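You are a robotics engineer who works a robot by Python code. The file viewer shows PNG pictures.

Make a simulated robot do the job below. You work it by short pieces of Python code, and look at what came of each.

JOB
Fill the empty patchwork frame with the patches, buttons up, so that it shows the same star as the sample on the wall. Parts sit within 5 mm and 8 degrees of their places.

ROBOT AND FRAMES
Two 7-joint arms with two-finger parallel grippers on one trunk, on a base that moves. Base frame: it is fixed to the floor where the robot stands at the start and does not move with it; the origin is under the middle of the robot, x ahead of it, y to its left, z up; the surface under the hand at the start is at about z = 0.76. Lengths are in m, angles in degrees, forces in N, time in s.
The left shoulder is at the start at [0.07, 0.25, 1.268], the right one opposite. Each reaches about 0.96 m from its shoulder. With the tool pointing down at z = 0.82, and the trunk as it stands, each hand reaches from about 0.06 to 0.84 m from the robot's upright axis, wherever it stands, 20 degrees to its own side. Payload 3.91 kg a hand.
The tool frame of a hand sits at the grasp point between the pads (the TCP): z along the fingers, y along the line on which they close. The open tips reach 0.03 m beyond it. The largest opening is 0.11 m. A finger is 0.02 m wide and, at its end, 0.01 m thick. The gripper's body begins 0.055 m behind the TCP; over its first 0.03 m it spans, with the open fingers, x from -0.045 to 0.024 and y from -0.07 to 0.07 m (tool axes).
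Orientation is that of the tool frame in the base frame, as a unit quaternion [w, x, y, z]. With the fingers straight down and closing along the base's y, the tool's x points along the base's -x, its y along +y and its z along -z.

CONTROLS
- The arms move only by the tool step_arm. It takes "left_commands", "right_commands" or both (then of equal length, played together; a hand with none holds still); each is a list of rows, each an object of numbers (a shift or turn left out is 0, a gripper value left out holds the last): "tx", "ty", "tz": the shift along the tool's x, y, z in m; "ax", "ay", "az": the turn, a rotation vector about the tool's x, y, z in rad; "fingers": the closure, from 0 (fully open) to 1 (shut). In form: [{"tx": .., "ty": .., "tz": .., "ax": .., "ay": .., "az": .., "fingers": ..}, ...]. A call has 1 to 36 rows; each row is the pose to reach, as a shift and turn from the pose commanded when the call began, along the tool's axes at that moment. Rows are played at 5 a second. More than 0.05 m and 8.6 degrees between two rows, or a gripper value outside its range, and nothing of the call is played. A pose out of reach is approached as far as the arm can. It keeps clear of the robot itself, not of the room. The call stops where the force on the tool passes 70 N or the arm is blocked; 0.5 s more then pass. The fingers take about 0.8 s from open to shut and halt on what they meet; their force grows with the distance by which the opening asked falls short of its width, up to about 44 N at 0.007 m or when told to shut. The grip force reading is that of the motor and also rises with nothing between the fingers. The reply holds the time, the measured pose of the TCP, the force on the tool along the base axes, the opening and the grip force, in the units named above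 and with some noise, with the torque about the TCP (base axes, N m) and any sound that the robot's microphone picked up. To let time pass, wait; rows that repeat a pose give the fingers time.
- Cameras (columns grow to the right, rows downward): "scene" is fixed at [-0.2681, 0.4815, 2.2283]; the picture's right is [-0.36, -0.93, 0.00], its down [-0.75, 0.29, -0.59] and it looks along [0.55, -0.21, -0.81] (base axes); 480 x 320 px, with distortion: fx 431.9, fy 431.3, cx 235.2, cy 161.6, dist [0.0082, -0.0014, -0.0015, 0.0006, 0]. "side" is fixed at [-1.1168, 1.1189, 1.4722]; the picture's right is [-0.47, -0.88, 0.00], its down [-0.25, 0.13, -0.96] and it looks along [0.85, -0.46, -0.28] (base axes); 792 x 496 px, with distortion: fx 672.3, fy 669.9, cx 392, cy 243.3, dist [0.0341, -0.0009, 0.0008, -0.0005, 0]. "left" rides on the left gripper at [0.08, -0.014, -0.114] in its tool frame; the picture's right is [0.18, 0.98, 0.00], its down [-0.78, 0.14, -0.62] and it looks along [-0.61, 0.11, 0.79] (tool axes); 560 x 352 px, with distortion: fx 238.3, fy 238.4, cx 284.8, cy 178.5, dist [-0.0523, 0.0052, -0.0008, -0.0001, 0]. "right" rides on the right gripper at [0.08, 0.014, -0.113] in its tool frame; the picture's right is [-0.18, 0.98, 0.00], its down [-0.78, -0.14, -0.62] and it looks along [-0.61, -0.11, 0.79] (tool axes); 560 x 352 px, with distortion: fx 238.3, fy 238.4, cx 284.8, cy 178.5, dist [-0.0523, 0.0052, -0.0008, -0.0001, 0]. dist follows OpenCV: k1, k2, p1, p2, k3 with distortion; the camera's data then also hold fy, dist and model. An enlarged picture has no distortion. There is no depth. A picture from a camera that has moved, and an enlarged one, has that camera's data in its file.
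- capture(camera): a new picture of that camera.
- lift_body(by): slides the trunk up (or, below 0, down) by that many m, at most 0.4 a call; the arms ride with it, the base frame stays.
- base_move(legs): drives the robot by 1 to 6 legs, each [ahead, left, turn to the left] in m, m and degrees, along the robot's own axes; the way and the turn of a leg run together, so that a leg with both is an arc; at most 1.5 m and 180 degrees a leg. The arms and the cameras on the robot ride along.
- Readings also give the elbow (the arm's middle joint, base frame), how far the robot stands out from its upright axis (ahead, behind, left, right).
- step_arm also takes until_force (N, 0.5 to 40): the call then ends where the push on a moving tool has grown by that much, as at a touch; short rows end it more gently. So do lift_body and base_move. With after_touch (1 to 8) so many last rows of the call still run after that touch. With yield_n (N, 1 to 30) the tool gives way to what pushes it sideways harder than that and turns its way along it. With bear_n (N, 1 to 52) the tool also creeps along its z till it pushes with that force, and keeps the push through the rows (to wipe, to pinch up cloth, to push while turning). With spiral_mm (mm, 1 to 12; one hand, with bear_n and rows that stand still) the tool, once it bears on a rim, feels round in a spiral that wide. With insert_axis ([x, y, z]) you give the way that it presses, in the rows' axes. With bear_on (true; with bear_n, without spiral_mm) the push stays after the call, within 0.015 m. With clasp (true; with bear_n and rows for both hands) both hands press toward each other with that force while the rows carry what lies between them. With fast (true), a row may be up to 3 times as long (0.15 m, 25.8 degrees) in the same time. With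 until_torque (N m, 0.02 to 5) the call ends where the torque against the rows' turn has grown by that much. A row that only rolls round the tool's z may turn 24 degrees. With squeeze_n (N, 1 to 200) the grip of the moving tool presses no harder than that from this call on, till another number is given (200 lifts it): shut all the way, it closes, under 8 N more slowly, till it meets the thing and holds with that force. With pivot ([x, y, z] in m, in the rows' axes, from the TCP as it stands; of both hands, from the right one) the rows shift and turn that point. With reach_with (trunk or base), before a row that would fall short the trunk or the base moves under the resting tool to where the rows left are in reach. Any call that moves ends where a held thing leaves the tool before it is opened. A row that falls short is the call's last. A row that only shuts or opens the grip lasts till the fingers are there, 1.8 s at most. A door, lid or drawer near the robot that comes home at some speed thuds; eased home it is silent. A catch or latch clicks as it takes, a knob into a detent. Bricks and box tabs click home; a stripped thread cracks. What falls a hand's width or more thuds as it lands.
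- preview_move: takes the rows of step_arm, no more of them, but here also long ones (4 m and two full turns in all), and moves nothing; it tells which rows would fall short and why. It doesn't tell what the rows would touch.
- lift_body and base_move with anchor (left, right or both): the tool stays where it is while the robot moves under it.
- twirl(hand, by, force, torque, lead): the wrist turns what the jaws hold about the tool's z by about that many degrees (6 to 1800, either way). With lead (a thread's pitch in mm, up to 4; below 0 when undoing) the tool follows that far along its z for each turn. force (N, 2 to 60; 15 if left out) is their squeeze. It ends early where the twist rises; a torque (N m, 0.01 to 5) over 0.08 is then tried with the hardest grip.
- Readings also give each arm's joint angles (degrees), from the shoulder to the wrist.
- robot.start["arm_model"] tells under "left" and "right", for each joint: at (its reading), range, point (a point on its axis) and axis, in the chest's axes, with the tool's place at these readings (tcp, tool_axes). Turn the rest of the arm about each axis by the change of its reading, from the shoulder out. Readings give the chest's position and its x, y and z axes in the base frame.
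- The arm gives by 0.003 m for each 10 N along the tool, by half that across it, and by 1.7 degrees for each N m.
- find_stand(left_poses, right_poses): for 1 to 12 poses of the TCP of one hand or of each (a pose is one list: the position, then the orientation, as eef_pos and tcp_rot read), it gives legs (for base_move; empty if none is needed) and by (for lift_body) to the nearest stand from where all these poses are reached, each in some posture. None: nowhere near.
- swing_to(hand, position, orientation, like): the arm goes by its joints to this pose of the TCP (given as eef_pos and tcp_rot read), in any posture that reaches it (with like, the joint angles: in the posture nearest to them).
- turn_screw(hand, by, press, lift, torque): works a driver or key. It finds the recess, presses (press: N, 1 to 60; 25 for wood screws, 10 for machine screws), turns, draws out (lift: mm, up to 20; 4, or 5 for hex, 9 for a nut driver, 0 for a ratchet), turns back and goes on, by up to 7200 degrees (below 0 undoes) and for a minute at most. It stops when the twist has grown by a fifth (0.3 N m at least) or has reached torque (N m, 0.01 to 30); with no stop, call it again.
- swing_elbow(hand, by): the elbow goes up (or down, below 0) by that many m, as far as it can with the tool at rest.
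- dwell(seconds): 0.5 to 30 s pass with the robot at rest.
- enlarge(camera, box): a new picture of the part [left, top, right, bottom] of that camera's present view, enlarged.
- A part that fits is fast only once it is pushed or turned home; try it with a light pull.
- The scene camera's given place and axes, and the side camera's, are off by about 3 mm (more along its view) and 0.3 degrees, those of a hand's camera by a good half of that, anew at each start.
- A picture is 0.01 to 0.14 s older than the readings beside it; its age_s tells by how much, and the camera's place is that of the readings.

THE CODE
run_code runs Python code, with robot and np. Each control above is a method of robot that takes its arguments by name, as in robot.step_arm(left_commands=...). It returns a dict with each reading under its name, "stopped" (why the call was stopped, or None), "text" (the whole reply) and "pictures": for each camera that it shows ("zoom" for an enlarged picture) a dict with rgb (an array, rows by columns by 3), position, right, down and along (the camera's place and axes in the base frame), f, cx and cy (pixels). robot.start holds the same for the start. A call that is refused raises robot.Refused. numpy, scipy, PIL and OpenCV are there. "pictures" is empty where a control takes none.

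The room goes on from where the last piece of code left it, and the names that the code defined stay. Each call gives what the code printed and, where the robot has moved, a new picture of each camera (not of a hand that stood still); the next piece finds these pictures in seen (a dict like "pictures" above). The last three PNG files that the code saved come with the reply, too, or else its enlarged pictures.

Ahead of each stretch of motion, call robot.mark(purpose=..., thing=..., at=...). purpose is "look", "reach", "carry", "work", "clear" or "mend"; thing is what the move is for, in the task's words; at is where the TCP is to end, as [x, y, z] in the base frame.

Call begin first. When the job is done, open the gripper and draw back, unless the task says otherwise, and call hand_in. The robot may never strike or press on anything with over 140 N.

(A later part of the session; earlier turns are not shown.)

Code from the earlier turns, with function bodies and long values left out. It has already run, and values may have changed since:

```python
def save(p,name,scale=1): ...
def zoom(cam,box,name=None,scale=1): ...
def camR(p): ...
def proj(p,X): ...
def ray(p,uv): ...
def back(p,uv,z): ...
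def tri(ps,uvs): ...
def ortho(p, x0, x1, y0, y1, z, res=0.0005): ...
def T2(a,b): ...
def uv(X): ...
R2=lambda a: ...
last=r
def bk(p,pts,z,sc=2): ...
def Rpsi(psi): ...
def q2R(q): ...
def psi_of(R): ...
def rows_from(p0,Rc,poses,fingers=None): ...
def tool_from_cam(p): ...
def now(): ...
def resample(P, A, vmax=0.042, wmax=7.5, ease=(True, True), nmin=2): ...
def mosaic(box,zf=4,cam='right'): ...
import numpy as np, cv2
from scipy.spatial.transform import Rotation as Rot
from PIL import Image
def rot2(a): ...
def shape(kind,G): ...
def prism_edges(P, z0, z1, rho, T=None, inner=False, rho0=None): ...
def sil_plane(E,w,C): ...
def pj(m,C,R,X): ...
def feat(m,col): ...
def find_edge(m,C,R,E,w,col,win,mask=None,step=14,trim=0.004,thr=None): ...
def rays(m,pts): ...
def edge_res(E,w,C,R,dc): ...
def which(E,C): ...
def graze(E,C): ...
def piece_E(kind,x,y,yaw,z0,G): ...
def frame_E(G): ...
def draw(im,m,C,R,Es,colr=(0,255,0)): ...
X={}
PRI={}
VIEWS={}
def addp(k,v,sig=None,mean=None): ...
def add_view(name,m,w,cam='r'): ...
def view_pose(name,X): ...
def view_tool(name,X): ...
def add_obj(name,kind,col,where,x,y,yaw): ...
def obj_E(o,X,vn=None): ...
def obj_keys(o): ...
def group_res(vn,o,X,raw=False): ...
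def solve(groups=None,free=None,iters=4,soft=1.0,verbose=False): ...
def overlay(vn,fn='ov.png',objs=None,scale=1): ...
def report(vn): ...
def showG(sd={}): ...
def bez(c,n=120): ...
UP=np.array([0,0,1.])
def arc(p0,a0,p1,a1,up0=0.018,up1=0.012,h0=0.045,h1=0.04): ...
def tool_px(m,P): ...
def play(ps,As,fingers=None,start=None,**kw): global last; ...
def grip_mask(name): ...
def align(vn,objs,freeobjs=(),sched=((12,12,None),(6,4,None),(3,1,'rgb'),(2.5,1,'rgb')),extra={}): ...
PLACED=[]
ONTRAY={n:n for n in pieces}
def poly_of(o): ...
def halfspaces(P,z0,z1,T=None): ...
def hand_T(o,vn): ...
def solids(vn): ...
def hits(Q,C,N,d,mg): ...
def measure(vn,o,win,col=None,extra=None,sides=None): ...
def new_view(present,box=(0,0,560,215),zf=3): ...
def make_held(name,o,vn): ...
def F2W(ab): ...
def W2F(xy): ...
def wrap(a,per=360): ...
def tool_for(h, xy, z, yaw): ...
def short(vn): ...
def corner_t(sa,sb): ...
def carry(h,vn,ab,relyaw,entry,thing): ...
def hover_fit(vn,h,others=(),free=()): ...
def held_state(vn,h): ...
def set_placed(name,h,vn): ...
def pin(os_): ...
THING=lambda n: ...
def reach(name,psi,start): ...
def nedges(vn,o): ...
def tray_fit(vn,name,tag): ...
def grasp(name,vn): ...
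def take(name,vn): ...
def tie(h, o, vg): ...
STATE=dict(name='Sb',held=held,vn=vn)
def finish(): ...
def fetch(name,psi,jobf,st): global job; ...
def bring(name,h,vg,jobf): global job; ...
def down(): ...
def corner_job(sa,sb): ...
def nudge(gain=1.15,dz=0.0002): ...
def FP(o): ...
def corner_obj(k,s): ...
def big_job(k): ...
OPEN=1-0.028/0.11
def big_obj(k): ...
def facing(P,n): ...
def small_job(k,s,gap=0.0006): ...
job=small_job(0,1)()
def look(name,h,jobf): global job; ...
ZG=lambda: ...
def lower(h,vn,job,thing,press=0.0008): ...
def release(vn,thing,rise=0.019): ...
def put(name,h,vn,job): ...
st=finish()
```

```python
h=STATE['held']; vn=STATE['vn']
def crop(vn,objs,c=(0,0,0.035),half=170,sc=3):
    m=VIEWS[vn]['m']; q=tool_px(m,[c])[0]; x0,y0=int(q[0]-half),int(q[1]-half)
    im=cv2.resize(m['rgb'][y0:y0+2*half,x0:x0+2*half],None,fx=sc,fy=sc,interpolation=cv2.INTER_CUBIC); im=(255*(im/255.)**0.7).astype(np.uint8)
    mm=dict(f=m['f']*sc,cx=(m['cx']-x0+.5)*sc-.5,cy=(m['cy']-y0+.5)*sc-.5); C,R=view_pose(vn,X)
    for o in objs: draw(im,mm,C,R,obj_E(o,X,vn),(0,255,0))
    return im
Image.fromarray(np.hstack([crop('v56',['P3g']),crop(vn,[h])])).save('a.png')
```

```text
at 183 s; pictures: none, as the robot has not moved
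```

View /workdir/runs/start0/a.png

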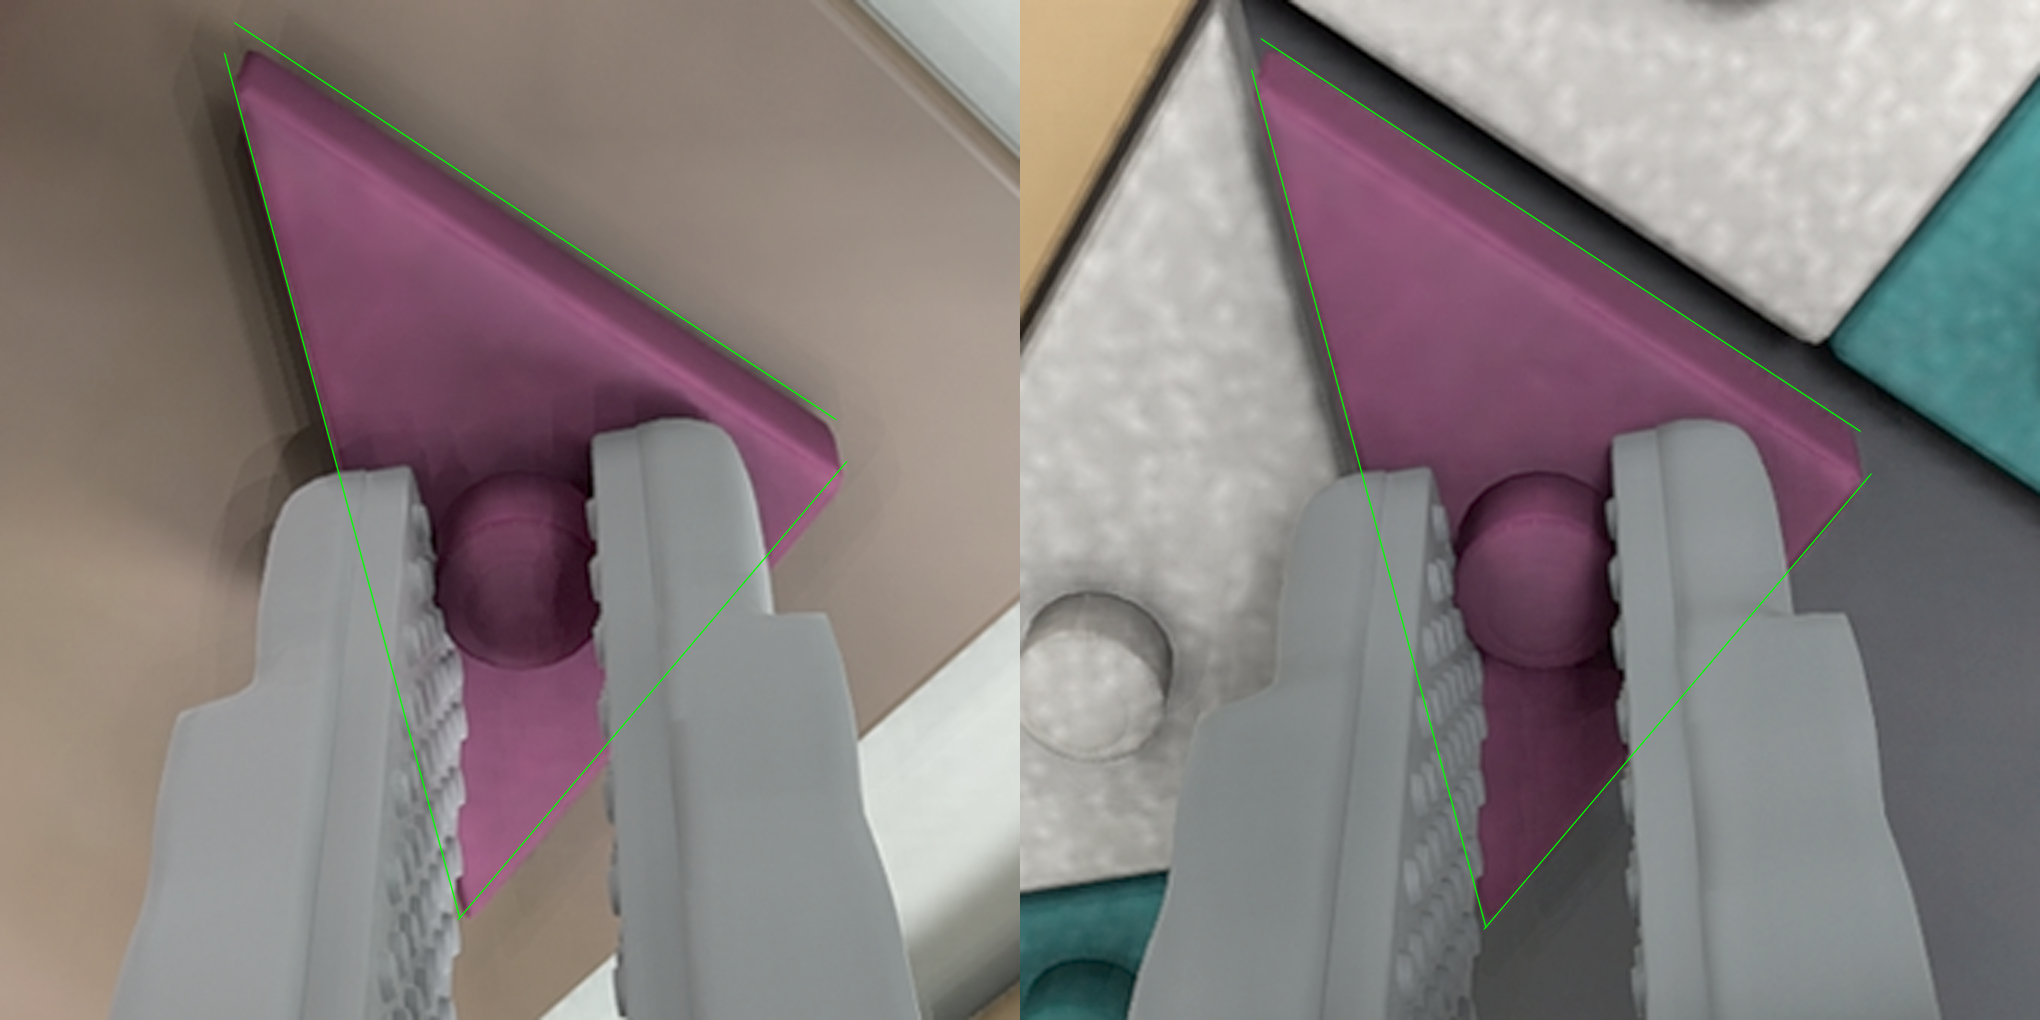

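```python
print(job); down()
```

```text
{'ab': array([-0.0742,  0.0378]), 'rel': 45.0, 'entry': array([ 0.0037, -0.0015]), 'vs_nominal': array([-0.9 ,  1.18])}
t 184.8 rows 6 stop: None | cam-aim [1.  0.7 1.5] read-aim [-0.3  0.8  2.1] rot [ 0.31 -0.45  0.  ]
   F [1.9, 0.0, 1.4] w 0.0121 gf 16.2 elbow [ 0.537 -0.292] 1.037 J [30.1, 49.2, -51.0, 101.9, 53.0, -85.5, 132.3]
   v58 edges 14 off: [('frame', 2, 't', 29, -0.14)] | view [-1.29 -0.18 -0.04 -0.04  0.06  0.06]
   placed err mm [0.21 0.93] z 0.3 yaw 0.26 tilt [-0.36 -0.26] slip [-0.    0.17  0.19 -0.01 -0.02  0.01]
seated
at 185 s; pictures: scene, right, side, ov.png
```

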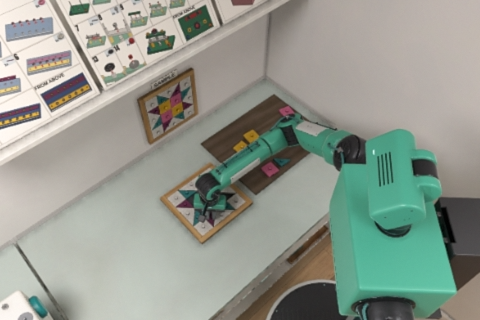

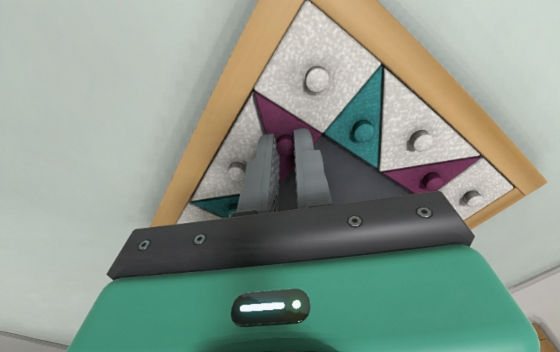

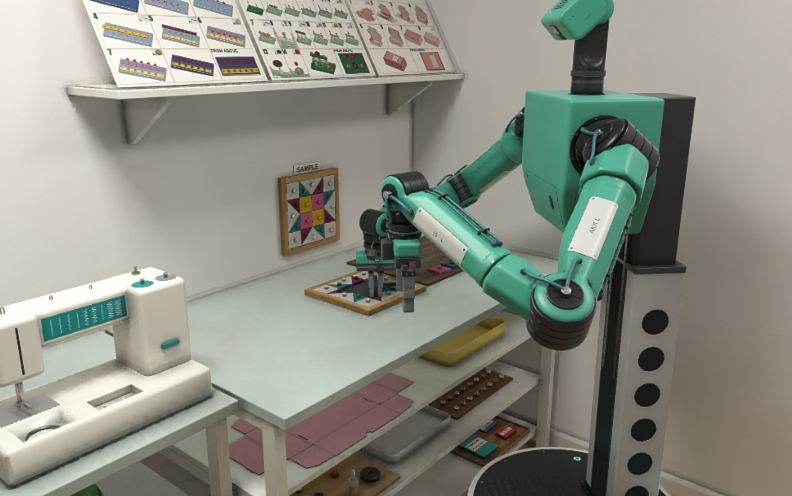

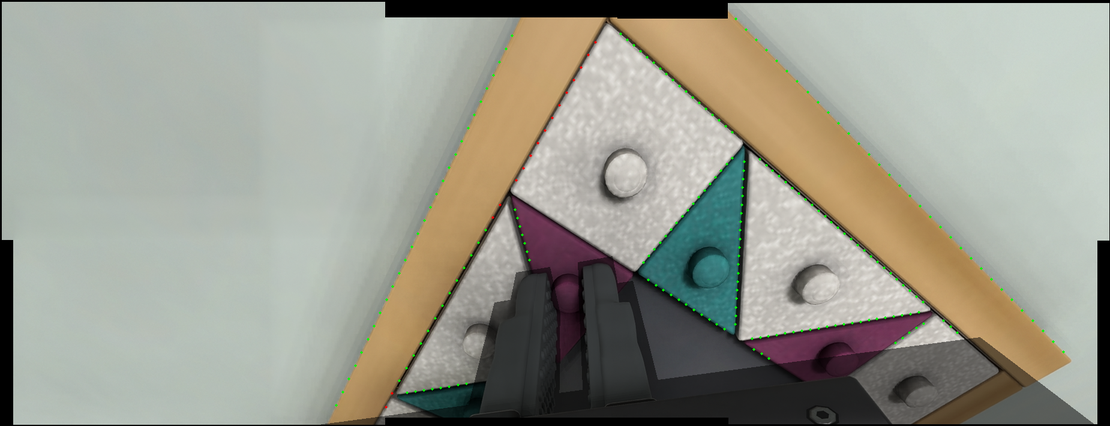

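```python
st=finish(); fetch('P2',0,small_job(3,-1,0.0007),st); print(job); down()
```

```text
t 186.4 rows 4 stop: None | cam-aim [ 1.6 -0.9 -1.7] read-aim [-0.2 -0.4 -1. ] rot [-0.06  0.06 -0.03]
   F [0.5, -0.1, 0.3] w 0.028 gf 0.1 elbow [ 0.541 -0.292] 1.047 J [30.9, 49.9, -50.1, 103.7, 54.2, -87.4, 132.8]
t 190.2 rows 17 stop: None | cam-aim [-1.3  0.7 -0.9] read-aim [-0.4  0.5 -1. ] rot [-0.3   0.12  0.02]
   F [0.5, 0.1, 0.7] w 0.028 gf 0.1 elbow [ 0.481 -0.48 ] 1.374 J [12.9, 108.6, -89.6, 102.4, 114.0, -14.8, 42.6]
   v59 edges 5 off: [] | view [ 0.63 -0.61  1.52 -0.05 -0.07 -0.02]
   P2h edges [12, 6, 5] moved mm [ 0.95 -1.26  0.08]
t 193.1 rows 5 stop: None | cam-aim [-0.1  0.4 -0.2] read-aim [-1.4  1.1 -1.2] rot [0.29 0.2  0.04]
   F [0.1, -0.1, 0.9] w 0.0118 gf 14.6 elbow [ 0.486 -0.476] 1.3572 J [13.9, 105.7, -91.2, 99.9, 115.2, -13.7, 41.0]
   v60 edges 2 off: [] | view [ 0.04 -0.03  0.03 -0.   -0.   -0.  ]
   P2g edges [13, 3] moved mm [-0.62  0.37  0.1 ]
in hand mm [ -0.46   0.42 -40.73] yaw 151.82 tilt [-0.29 -0.19]
psi 0.0 -> 4.9
t 196.4 rows 15 stop: None | cam-aim [-0.4 -0.2 -0.8] read-aim [ 0.6  1.5 -1.7] rot [-0.01  0.09 -0.44]
   F [0.1, 0.4, -0.3] w 0.0118 gf 15.1 elbow [ 0.53  -0.379] 1.1002 J [20.7, 64.2, -44.1, 106.4, 60.3, -78.0, 96.4]
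   v61 edges 28 off: [('frame', 4, 't', 2, -0.2), ('pSd', 0, 't', 13, -0.16)] | view [ 0.37  1.32 -0.61 -0.17 -0.07 -0.03]
   above: off mm [1.69 3.37] z 14.61 yaw -0.41 slip [-0.03 -0.64  0.05 -0.12  0.16  0.04] held edges [13, 4, 3] frame [2, 9, 20] shifted {'pT2': [0.32, 0.34, 0.05], 'pT4': [-0.23, -0.77, -0.67], 'pP3': [-0.38, -0.15, -0.05]}
Traceback (most recent call last):
  File "code49", line 2, in <module>
    st=finish(); fetch('P2',0,small_job(3,-1,0.0007),st); print(job); down()
                 ~~~~~^^^^^^^^^^^^^^^^^^^^^^^^^^^^^^^^^^
  File "code29", line 13, in fetch
    bring(name,h,vg,jobf)
    ~~~~~^^^^^^^^^^^^^^^^
  File "code29", line 18, in bring
    look(name,h,jobf)
    ~~~~^^^^^^^^^^^^^
  File "code43", line 15, in look
    if len(nedges(vn,h))<2 or len(res)<150 or abs(sl).max()>0.6 or abs(vo).max()>0.003 or np.percentile(abs(res),80)>0.2: raise RuntimeError('check the view above the frame')
                                                                                                                          ^^^^^^^^^^^^^^^^^^^^^^^^^^^^^^^^^^^^^^^^^^^^^^^^^^^^
RuntimeError: check the view above the frame
at 196 s; pictures: scene, right, side, ov.png
```

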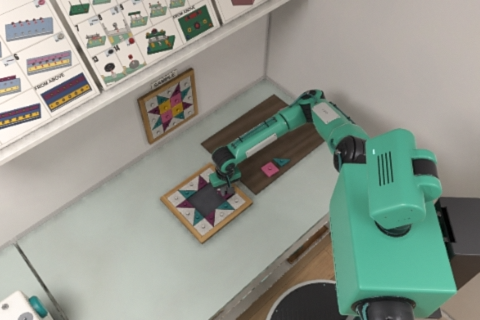

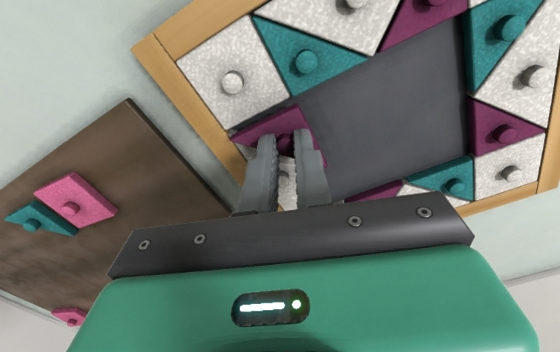

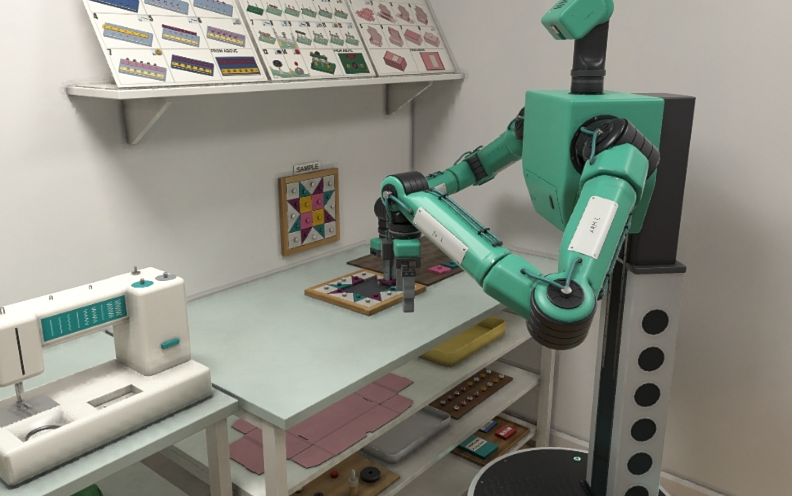

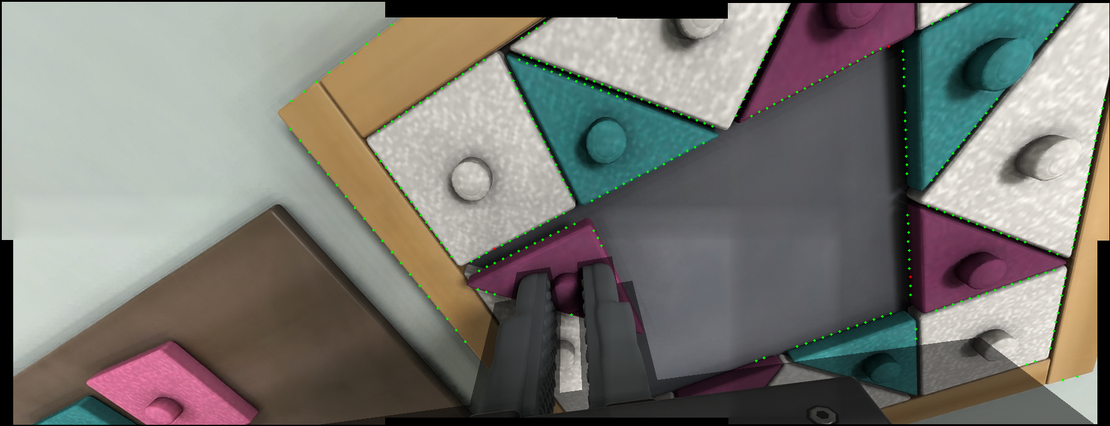

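```python
h=STATE['held']; vn=STATE['vn']
Image.fromarray(np.hstack([crop('v60',['P2g']),crop(vn,[h])])).save('a.png'); report(vn); print([X[h,i] for i in range(6)])
```

```text
frame [(4, 't', 2, -0.2, 0.01), (6, 't', 9, -0.01, 0.01), (7, 't', 20, 0.02, 0.02)]
   pSa [(0, 't', 2, -0.01, 0.01), (1, 't', 9, 0.02, 0.0)]
   pSc [(0, 't', 4, 0.0, 0.01)]
   pSd [(0, 't', 13, -0.16, 0.01), (2, 't', 16, -0.14, 0.02), (3, 't', 16, -0.0, 0.02)]
   pWC [(0, 't', 14, 0.01, 0.01), (1, 't', 4, 0.02, 0.01), (2, 't', 25, 0.01, 0.02)]
   pWD [(0, 't', 15, 0.03, 0.02), (1, 't', 19, 0.05, 0.02)]
   pT1 [(0, 'b', 12, 0.04, 0.01), (2, 't', 2, 0.02, 0.01)]
   pP4 [(0, 't', 15, 0.04, 0.05), (2, 'b', 10, -0.04, 0.07)]
   pT2 [(0, 'b', 13, 0.04, 0.04), (1, 't', 18, 0.05, 0.01)]
   pT4 [(0, 't', 15, -0.03, 0.08), (1, 'b', 14, 0.02, 0.06), (2, 't', 17, 0.03, 0.05)]
   pP3 [(2, 't', 19, -0.05, 0.02)]
   pP1 [(2, 'b', 2, -0.02, 0.02)]
   hP2 [(0, 'b', 13, -0.07, 0.01), (1, 't', 4, -0.05, 0.04), (2, 'b', 3, -0.12, 0.0)]
[np.float64(-0.0004903989718030692), np.float64(-0.00022115355753765317), np.float64(151.86898172932166), np.float64(-0.040845366370092145), np.float64(-0.0022623370832940124), np.float64(-0.0027481501680707166)]
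at 196 s; pictures: none, as the robot has not moved
```

View /workdir/runs/start0/a.png

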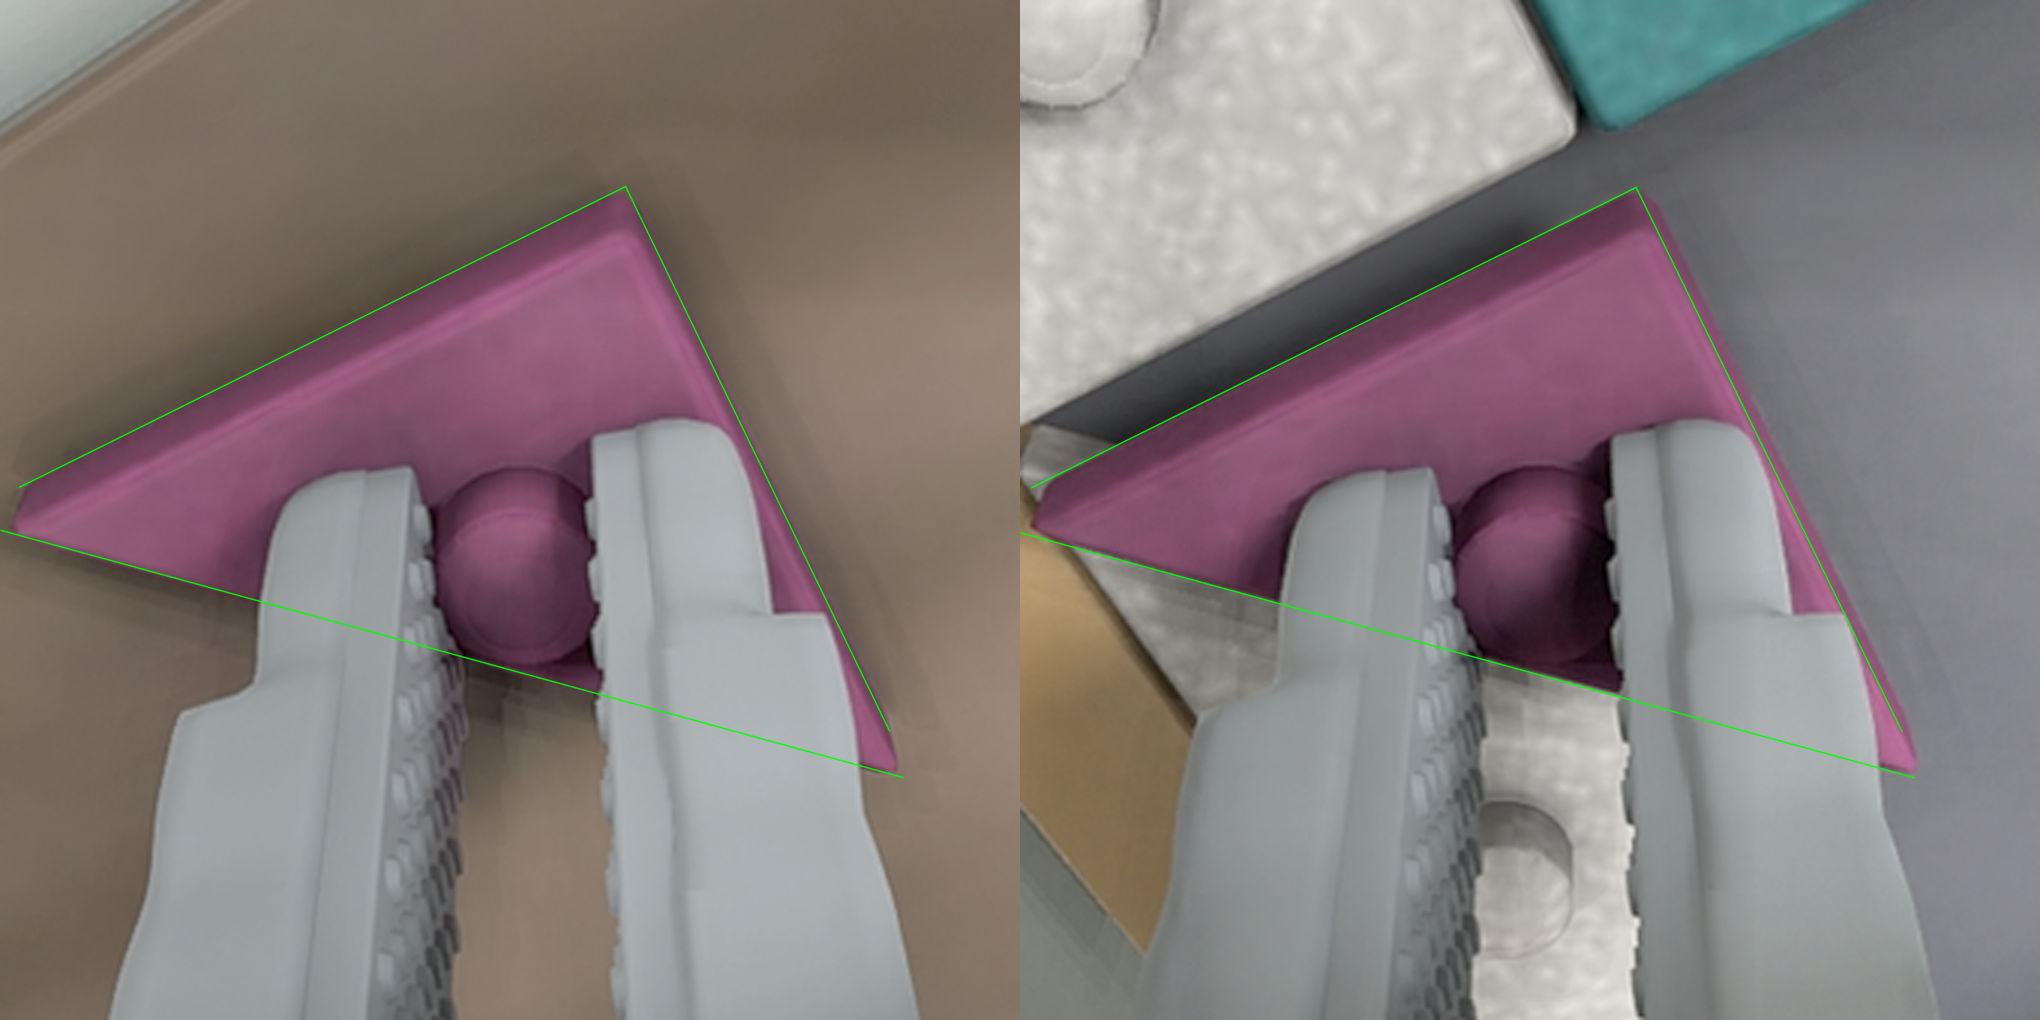

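```python
for i in range(6): X[h,i]=PRI[h,i][0]
X[h,1]=0.0005
_mh=make_held
def make_held(name,o,vn):
    h=_mh(name,o,vn); PRI[h,1]=(0.00055,0.00015); return h
print(held_state(vn,h),job); down()
```

```text
(array([-0.0358, -0.0706]), np.float64(0.014730850904347448), np.float64(134.5355269187653), array([-0.1963,  0.4449])) {'ab': array([-0.0378, -0.0746]), 'rel': 135.0, 'entry': array([0.0015, 0.0037]), 'vs_nominal': array([-1.08, -1.32])}
t 197.9 rows 6 stop: None | cam-aim [ 1.  -1.4  1.8] read-aim [ 0.5 -0.3  2.1] rot [ 0.23 -0.36  0.04]
   F [0.3, 1.2, 0.8] w 0.0118 gf 15.0 elbow [ 0.528 -0.383] 1.099 J [19.2, 64.0, -44.5, 105.6, 59.2, -75.8, 95.8]
   v62 edges 19 off: [] | view [-0.91  1.14 -0.68 -0.08  0.09  0.03]
   placed err mm [-0.07 -0.34] z -0.09 yaw 0.35 tilt [-0.24 -0.09] slip [ 0.07 -0.09  0.29  0.03 -0.06  0.03]
seated
at 198 s; pictures: scene, right, side, ov.png
```

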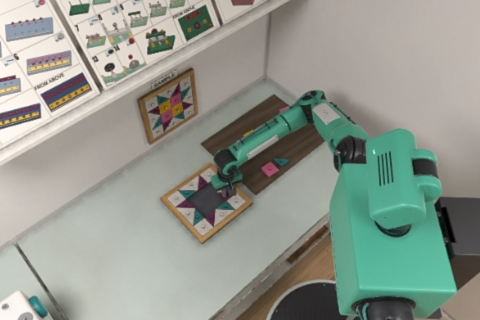

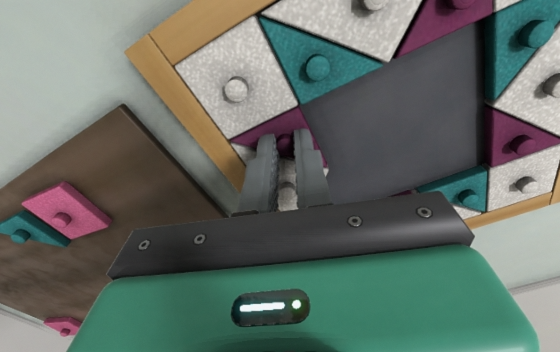

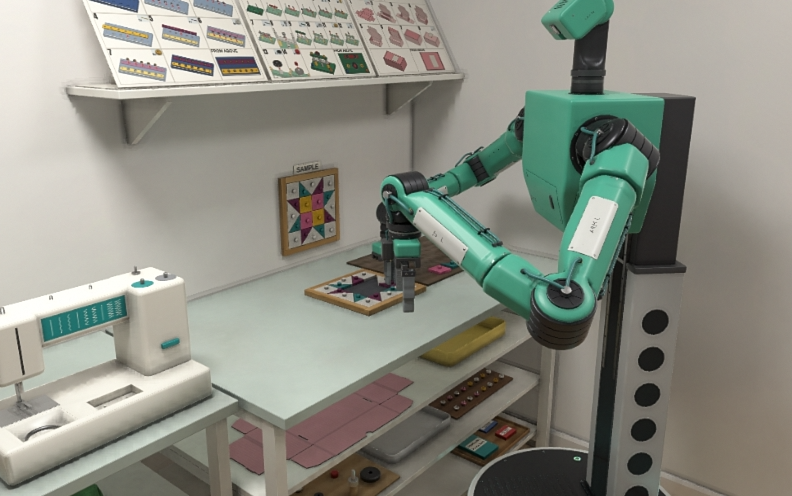

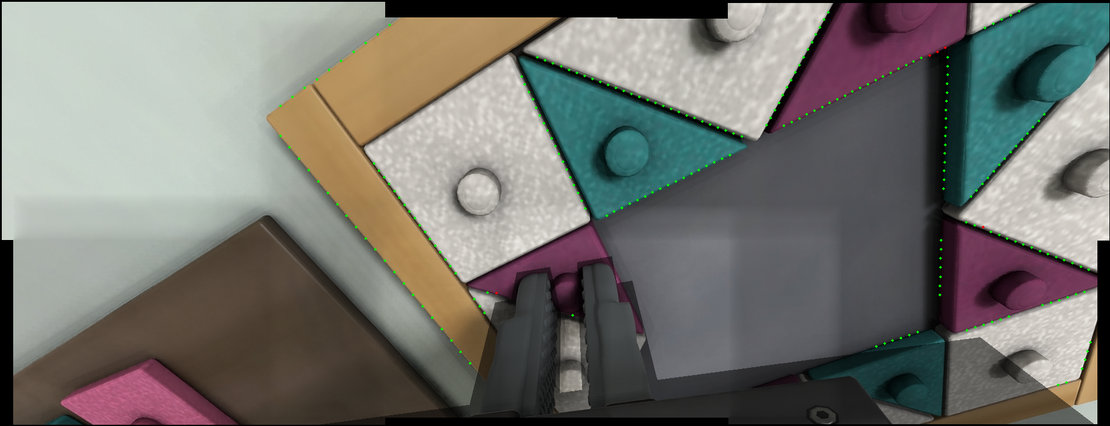

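```python
st=finish(); fetch('T3',62,small_job(3,1,0.0007),st); print(job); down()
```

```text
t 199.1 rows 3 stop: None | cam-aim [ 0.8 -2.3 -1. ] read-aim [ 0.2 -2.   0.6] rot [-0.01  0.01  0.11]
   F [-0.2, -0.2, 0.0] w 0.0276 gf 0.1 elbow [ 0.531 -0.386] 1.1057 J [19.8, 65.5, -43.6, 107.6, 60.6, -77.3, 96.3]
t 202.4 rows 12 stop: None | cam-aim [ 3.8  0.9 -0.4] read-aim [2.7 1.6 1.6] rot [-0.01  0.4   0.04]
   F [0.4, 0.7, 0.3] w 0.0276 gf 0.0 elbow [ 0.512 -0.454] 1.358 J [-1.8, 104.9, -61.4, 113.2, 77.4, -26.5, 27.2]
   v63 edges 6 off: [] | view [ 0.08 -0.59  0.95  0.04 -0.01  0.01]
   T3h edges [13, 17, 5] moved mm [-0.24  0.07 -0.08]
t 204.8 rows 5 stop: None | cam-aim [-2.6  0.8 -0.6] read-aim [-4.2  0.3  1.4] rot [-0.03 -0.11 -0.07]
   F [0.1, 1.1, 0.7] w 0.0119 gf 15.2 elbow [ 0.513 -0.458] 1.3318 J [-2.1, 101.6, -61.8, 112.2, 70.8, -27.1, 32.4]
   v64 edges 5 off: [] | view [ 0.38 -0.47 -0.23 -0.02 -0.01 -0.01]
   T3g edges [13, 6, 2] moved mm [-1.49  1.23  0.34]
in hand mm [  1.22   0.53 -40.04] yaw 93.28 tilt [0.14 0.01]
psi 62.0 -> -26.5
t 208.6 rows 17 stop: None | cam-aim [-2.2  2.3  0.5] read-aim [-3.3  1.6  2. ] rot [-0.13 -0.37  0.31]
   F [0.4, 0.0, -0.5] w 0.0118 gf 15.9 elbow [ 0.539 -0.362] 1.0905 J [25.2, 61.3, -42.0, 95.2, 62.2, -79.8, 117.4]
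   v65 edges 22 off: [] | view [-0.48  0.4   0.89  0.04  0.06  0.03]
   above: off mm [-2.68  7.32] z 17.24 yaw 0.21 slip [ 0.01  0.05 -0.13 -0.01 -0.07 -0.01] held edges [12, 6, 2] frame [33, 12, 27] shifted {'pP2': [-1.15, -0.45, -0.14]}
{'ab': array([ 0.037 , -0.0747]), 'rel': 45.0, 'entry': array([-0.0015,  0.0037]), 'vs_nominal': array([ 0.38, -1.38])}
t 210.1 rows 6 stop: None | cam-aim [-0.2 -1.4  1.4] read-aim [ 1.  -1.4  1.8] rot [ 0.22  0.09 -0.19]
   F [-0.7, 0.6, 1.9] w 0.0118 gf 15.6 elbow [ 0.536 -0.364] 1.0841 J [23.7, 61.1, -41.9, 93.3, 62.4, -77.4, 116.2]
   v66 edges 23 off: [] | view [ 0.33  1.04  0.35  0.07 -0.   -0.04]
   placed err mm [-0.12  0.  ] z 0.61 yaw -0.45 tilt [ 0.2  -0.32] slip [ 0.02 -0.01 -0.21 -0.03 -0.02  0.12]
seated
at 210 s; pictures: scene, right, side, ov.png
```

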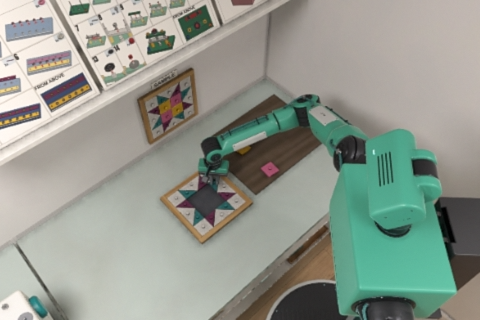

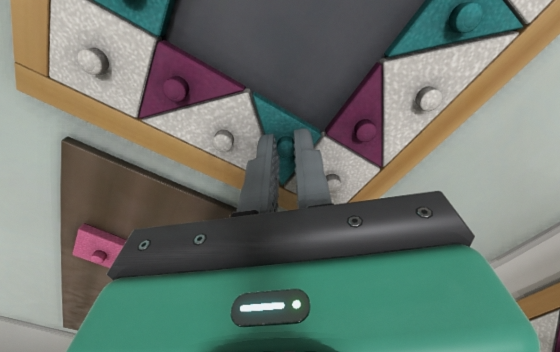

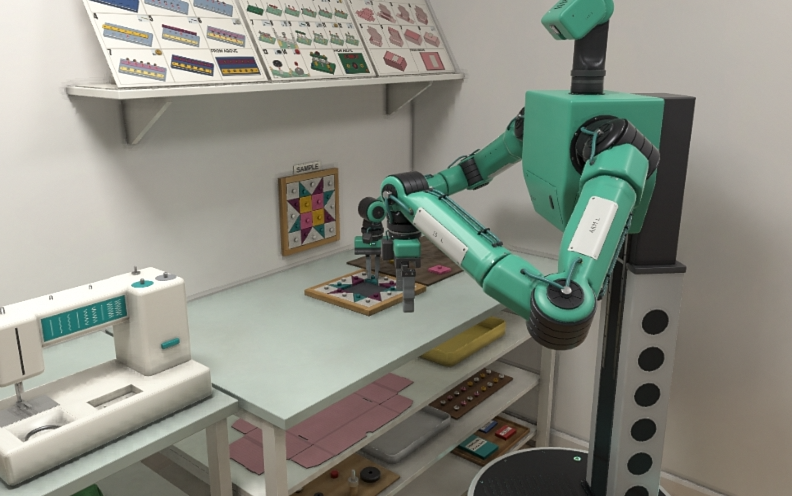

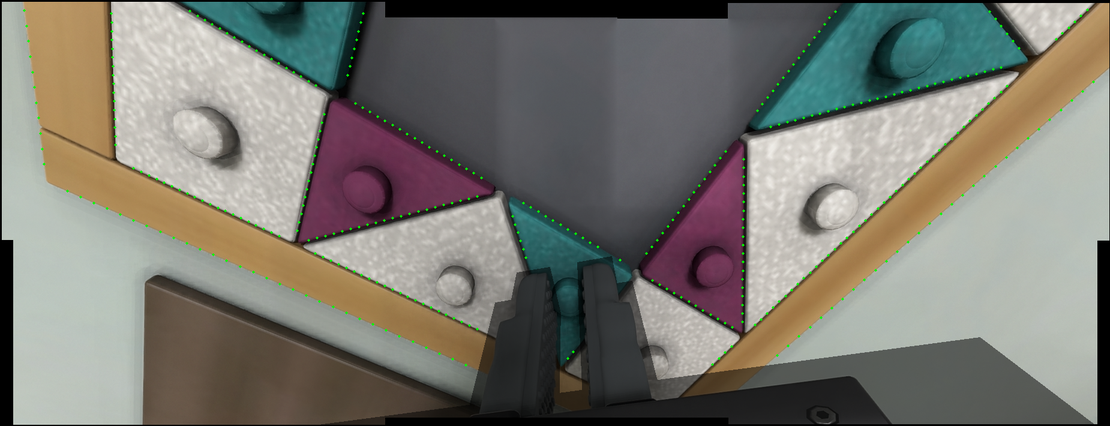

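```python
def sep(P,Q):
    best=-1
    for A,B in ((P,Q),(Q,P)):
        e=np.roll(A,-1,0)-A; N=np.c_[e[:,1],-e[:,0]]/np.linalg.norm(e,axis=1,keepdims=True)
        best=max(best,((B@N.T).min(0)-(N*A).sum(1)).max())
    return best
def clear_at(ab,yaw=0):
    P=shape('S',X)@rot2(yaw).T+ab; return min(sep(P,FP(o)) for o in PLACED)
def mid_job(sa,sb,gap=0.0007,last=False):
    def f():
        Q=[FP(o) for o in PLACED]; Pm=shape('S',X); s=np.array([sa,sb]); nom=0.0275*s
        Q=[q for q in Q if sep(Pm+nom,q)<0.012]
        g=np.arange(-0.0045,0.00451,0.00015); A,B=np.meshgrid(g,g,indexing='ij'); c=np.c_[A.ravel(),B.ravel()]
        cl=np.full(len(c),1.)
        for q in Q:
            e=np.roll(q,-1,0)-q; N=np.c_[e[:,1],-e[:,0]]/np.linalg.norm(e,axis=1,keepdims=True); N=np.r_[N,[[1,0],[-1,0],[0,1],[0,-1]]]
            cl=np.minimum(cl,(((Pm+nom)@N.T).min(0)-(q@N.T).max(0)+c@N.T).max(1))
        best=cl.max(); top=min(best,0.0028); E=c[cl>=top-0.00012]
        if last or best<gap+0.0003: t=c[cl>=best-0.0004].mean(0); e=t
        else:
            ok=c[cl>=gap]; t=ok[np.argmax(ok@s)]
            e=E[np.argmin(np.linalg.norm(E-t,axis=1))] if best>=0.0028 else E[np.argmin(np.linalg.norm(E-(t-0.002*s),axis=1))]
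        return dict(ab=nom+t,rel=0,entry=e-t,vs_nominal=np.round(t*1000,2),room=round(float(best*1000),2))
    return f
st=finish()
print({o:np.round(W2F([X[o,0],X[o,1]])*1000,1).tolist()+[round(float(wrap(X[o,2]-X['fyaw'])),1)] for o in PLACED})
for s in [(1,1),(1,-1),(-1,1),(-1,-1)]: print(s,mid_job(*s)())
print({n:round(X[o,2],1) for n,o in ONTRAY.items()})
fetch('Y2',22,mid_job(1,1),st); print(job); down()
```

```text
t 211.7 rows 4 stop: None | cam-aim [ 0.8 -2.3 -2.8] read-aim [ 0.7 -1.7 -2.6] rot [-0.06  0.08  0.01]
   F [-0.1, -1.0, -0.5] w 0.0279 gf 0.1 elbow [ 0.538 -0.367] 1.0988 J [24.1, 62.2, -41.2, 95.1, 63.3, -78.9, 116.8]
{'pSa': [83.4, 83.1, 0.0], 'pSb': [83.4, -83.5, 0.1], 'pSc': [-83.6, 83.3, 0.1], 'pSd': [-83.8, -83.4, 0.1], 'pWC': [-91.6, 0.1, 0.1], 'pWB': [-0.9, -92.6, 90.0], 'pWA': [92.6, -1.1, 180.0], 'pWD': [-0.2, 92.2, -89.9], 'pT1': [74.1, 37.0, 135.1], 'pP1': [74.1, -37.5, -134.9], 'pP4': [38.6, 74.7, -45.0], 'pT2': [-38.0, 74.9, -134.9], 'pT4': [-73.5, -38.5, -45.0], 'pP3': [-74.5, 38.8, 45.1], 'pP2': [-39.3, -75.1, 135.2], 'pT3': [36.9, -74.7, 44.5]}
(1, 1) {'ab': array([0.0284, 0.0291]), 'rel': 0, 'entry': array([-0.0019, -0.0027]), 'vs_nominal': array([0.9 , 1.65]), 'room': 6.15}
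(1, -1) {'ab': array([ 0.0284, -0.0289]), 'rel': 0, 'entry': array([-0.0019,  0.0021]), 'vs_nominal': array([ 0.9 , -1.35]), 'room': 6.15}
(-1, 1) {'ab': array([-0.0285,  0.0293]), 'rel': 0, 'entry': array([ 0.0027, -0.0028]), 'vs_nominal': array([-1.05,  1.8 ]), 'room': 5.55}
(-1, -1) {'ab': array([-0.028 , -0.0289]), 'rel': 0, 'entry': array([0.0021, 0.0021]), 'vs_nominal': array([-0.45, -1.35]), 'room': 5.55}
{'Y1': np.float64(15.9), 'Y2': np.float64(25.5), 'K1': np.float64(16.9), 'K2': np.float64(7.1)}
t 214.3 rows 11 stop: None | cam-aim [-0.6  0.1  0.8] read-aim [-0.4 -1.   1.3] rot [ 0.06 -0.07  0.11]
   F [-0.3, -0.5, -0.2] w 0.0279 gf 0.0 elbow [ 0.52 -0.45] 1.2258 J [8.7, 85.3, -41.6, 88.2, 85.5, -56.8, 46.7]
   v67 edges 8 off: [] | view [ 0.85 -0.21  0.67  0.01 -0.03  0.01]
   Y2h edges [6, 7, 13, 6] moved mm [-0.22  0.04 -0.01]
t 216.6 rows 5 stop: None | cam-aim [-1.1 -0.3 -0.2] read-aim [-1.   1.3  0.6] rot [-0.16  0.33  0.01]
   F [-0.7, 0.7, 1.4] w 0.0117 gf 15.9 elbow [ 0.525 -0.448] 1.2072 J [8.8, 82.4, -41.8, 85.7, 84.0, -56.9, 45.9]
   v68 edges 7 off: [] | view [ 1.2   0.49  0.82  0.02 -0.06  0.03]
   Y2g edges [13, 15, 6] moved mm [0.23 0.43 0.  ]
in hand mm [  0.28   0.73 -41.63] yaw 3.3 tilt [ 0.03 -0.31]
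psi 22.2 -> 18.4
t 220.1 rows 12 stop: None | cam-aim [-0.9  1.8 -0.3] read-aim [-0.3  1.8  0. ] rot [-0.11 -0.15 -0.21]
   F [0.3, -0.2, -0.4] w 0.0117 gf 16.0 elbow [ 0.553 -0.278] 1.053 J [34.6, 49.3, -46.1, 88.6, 57.3, -85.8, 75.9]
   v69 edges 23 off: [('pP2', 1, 't', 16, 0.39), ('pP2', 2, 'b', 16, 0.31), ('pT3', 0, 'b', 11, -0.19)] | view [ 0.03 -0.37  0.15  0.14  0.01 -0.04]
   above: off mm [-1.94 -0.83] z 15.89 yaw -0.24 slip [-0.08  0.17  0.01 -0.   -0.07 -0.02] held edges [13, 15, 6] frame [23, 30] shifted {'pWD': [-0.57, -0.35, 0.13], 'pP4': [0.35, 0.14, 0.05], 'pT2': [-0.15, -0.36, -0.13], 'pT4': [-0.36, 0.91, 0.1]}
{'ab': array([0.0284, 0.0291]), 'rel': 0, 'entry': array([-0.0019, -0.0028]), 'vs_nominal': array([0.9 , 1.65]), 'room': 6.08}
t 221.7 rows 6 stop: None | cam-aim [-0.6 -1.9  0.8] read-aim [ 1.8 -2.4  0.9] rot [0.1  0.02 0.22]
   F [-0.8, 0.2, 2.9] w 0.0117 gf 16.1 elbow [ 0.546 -0.275] 1.0494 J [33.9, 48.6, -46.3, 86.5, 57.1, -84.1, 74.1]
   v70 edges 23 off: [('pP2', 1, 't', 24, 0.14), ('pP2', 2, 'b', 18, 0.22)] | view [ 0.92 -0.16  0.27  0.09 -0.08 -0.02]
   placed err mm [-0.26 -2.03] z 0.13 yaw 0.33 tilt [-0.03 -0.15] slip [ 0.04 -0.23  0.12  0.06 -0.03  0.04]
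NOT seated
at 222 s; pictures: scene, right, side, ov.png
```

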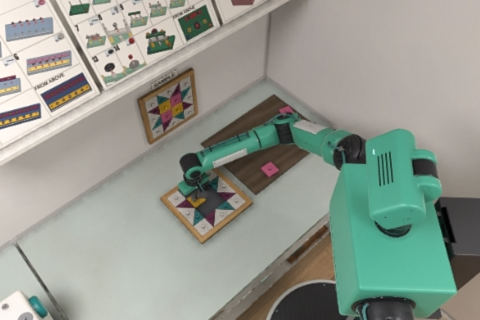

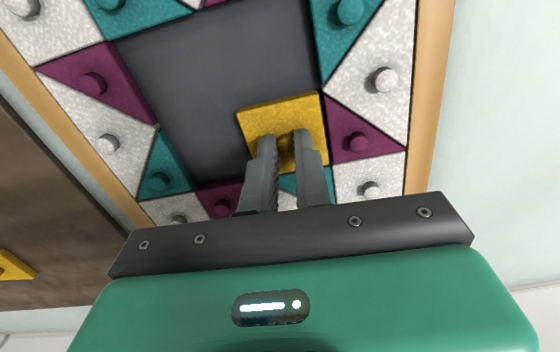

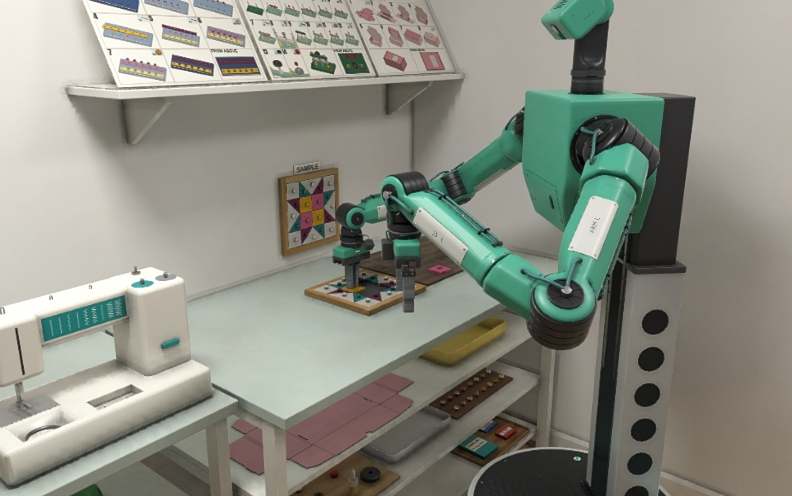

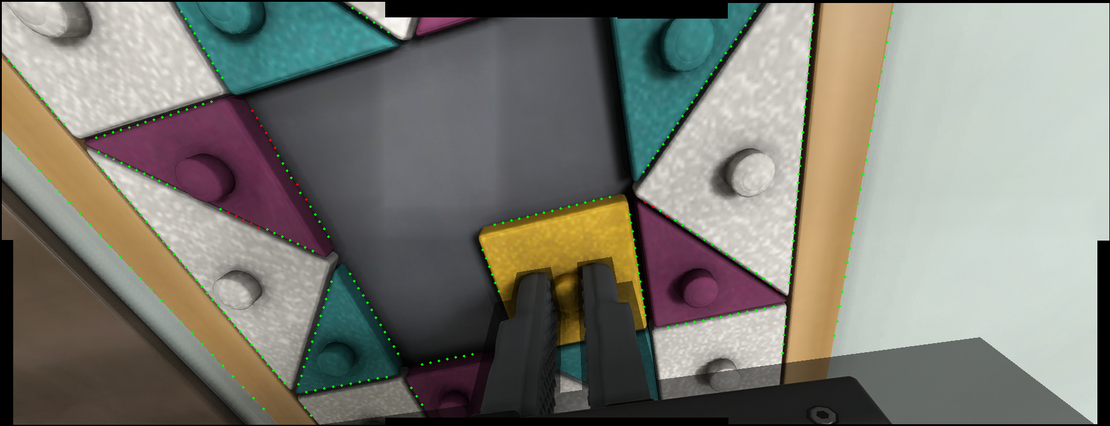

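```python
def nudge(gain=1.0,dz=0.0009):
    h=STATE['held']; vn=STATE['vn']; p0,Rc=view_tool(vn,X); s=held_state(vn,h)
    d=rot2(X['fyaw'])@(job['ab']-s[0])*gain; dy=-wrap(s[2]-job['rel'])
    R1=Rot.from_euler('z',dy,degrees=True).as_matrix()@Rc
    ps=[p0+np.r_[0.6*d,dz],p0+np.r_[d,dz]]
    robot.mark(purpose='carry',thing=THING(STATE['name']),at=[float(x) for x in ps[-1]])
    r=play(ps,[R1,R1],None,start=(p0,Rc),until_force=6)
    v2=new_view([h]+PLACED); hover_fit(v2,h,PLACED,PLACED); short(v2); s=held_state(v2,h); STATE['vn']=v2; pin(PLACED)
    print('   placed err mm',np.round((s[0]-job['ab'])*1000,2),'z',round(s[1]*1000,2),'yaw',round(wrap(s[2]-job['rel']),2),'tilt',np.round(s[3],2))
    overlay(v2,'ov.png',scale=0.6); return s
nudge(1.1)
```

```text
t 222.4 rows 2 stop: None | cam-aim [ 0.3  0.5 -1.6] read-aim [ 0.7  0.7 -1. ] rot [-0.11 -0.08 -0.15]
   F [1.2, -1.3, -0.7] w 0.0117 gf 16.3 elbow [ 0.545 -0.271] 1.0509 J [34.1, 48.1, -46.3, 86.1, 56.9, -84.4, 74.6]
   v71 edges 23 off: [('pP2', 1, 't', 22, 0.1), ('pP2', 2, 'b', 18, 0.22), ('pT3', 0, 'b', 12, -0.15)] | view [-0.08 -0.16  0.72 -0.    0.01 -0.03]
   placed err mm [0.35 0.27] z 0.09 yaw -0.21 tilt [-0.1  -0.11]
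at 222 s; pictures: scene, side, ov.png
```

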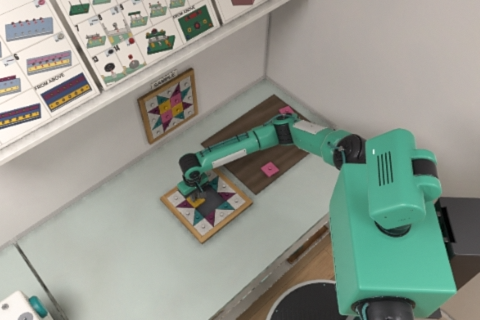

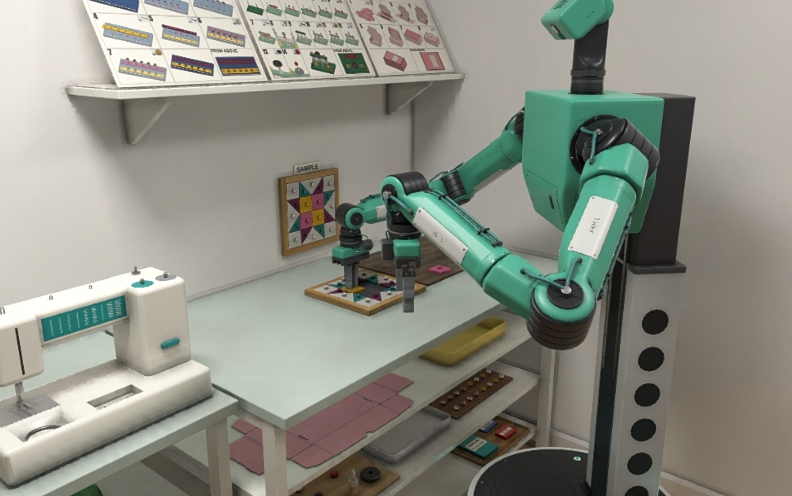

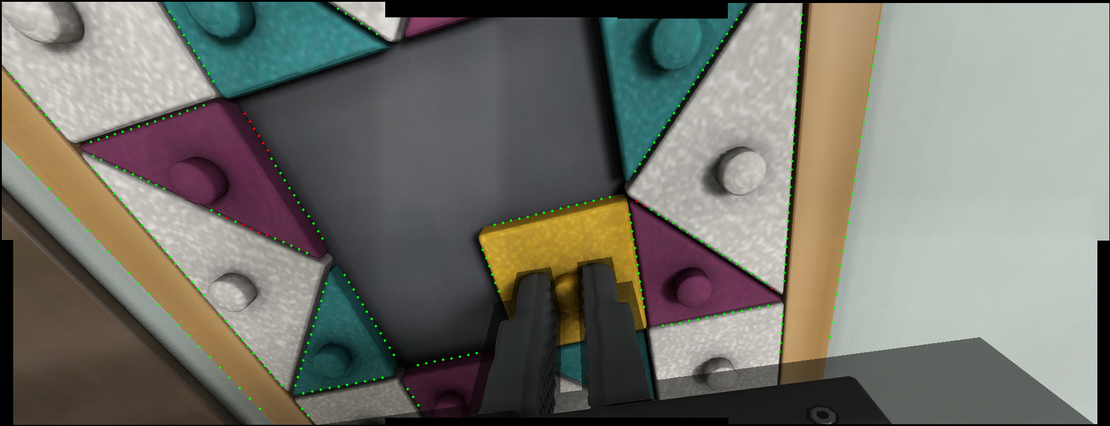

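```python
st=finish(); fetch('K2',18,mid_job(1,-1),st); print(job)
s=held_state(STATE['vn'],STATE['held']); print('clearance straight down',clear_at(s[0],s[2])*1000)
```

```text
t 223.6 rows 3 stop: None | cam-aim [1.4 0.3 0.2] read-aim [1.1 2.  0.1] rot [-0.18  0.16  0.03]
   F [0.7, -0.1, 0.6] w 0.0277 gf 0.1 elbow [ 0.552 -0.276] 1.0532 J [34.9, 48.9, -45.6, 87.8, 57.7, -86.4, 75.2]
t 227.9 rows 19 stop: None | cam-aim [ 0.1  0.8 -2.6] read-aim [ 0.5 -0.  -2. ] rot [ 0.18 -0.15  0.24]
   F [0.3, 0.0, 0.1] w 0.0277 gf 0.1 elbow [ 0.507 -0.467] 1.284 J [8.2, 94.8, -72.8, 60.3, 140.5, -42.0, -8.1]
   v72 edges 4 off: [] | view [ 0.06 -0.07  0.73  0.01 -0.04 -0.  ]
   K2h edges [7, 5, 14, 8] moved mm [-0.77  0.93  0.08]
t 231.0 rows 5 stop: None | cam-aim [ 0.6 -1.3 -0.1] read-aim [ 1.1 -1.4  0.2] rot [-0.04  0.3  -0.04]
   F [0.9, -0.4, 0.8] w 0.012 gf 16.6 elbow [ 0.512 -0.465] 1.2627 J [8.1, 92.3, -72.6, 58.0, 140.0, -42.2, -8.2]
   v73 edges 4 off: [] | view [-0.03  0.1   0.85  0.01 -0.04  0.  ]
   K2g edges [2, 6, 15, 8] moved mm [ 0.41 -1.34 -0.12]
in hand mm [ -0.1    0.54 -41.71] yaw -11.11 tilt [-0.05 -0.26]
psi 18.2 -> 32.9
t 235.4 rows 18 stop: None | cam-aim [-2.7  0.7 -1.2] read-aim [-1.7 -0.6 -0. ] rot [-0.09 -0.15 -0.16]
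   F [-0.8, 0.2, -0.6] w 0.012 gf 16.5 elbow [ 0.546 -0.326] 1.075 J [29.8, 56.6, -44.8, 93.6, 60.4, -82.6, 60.9]
   v74 edges 23 off: [] | view [ 0.58 -0.76  0.4   0.06 -0.   -0.13]
   above: off mm [-3.54  2.3 ] z 15.22 yaw -0.29 slip [-0.12 -0.04 -0.   -0.01 -0.    0.06] held edges [2, 6, 15, 8] frame [25, 30] shifted {'pWB': [-0.41, 0.0, 0.06], 'pP4': [-0.59, 0.65, 0.04], 'pP2': [0.94, 0.43, -0.26]}
{'ab': array([ 0.0284, -0.029 ]), 'rel': 0, 'entry': array([-0.0019,  0.0018]), 'vs_nominal': array([ 0.9, -1.5]), 'room': 2.36}
clearance straight down 2.006470668198601
at 235 s; pictures: scene, right, side, ov.png
```

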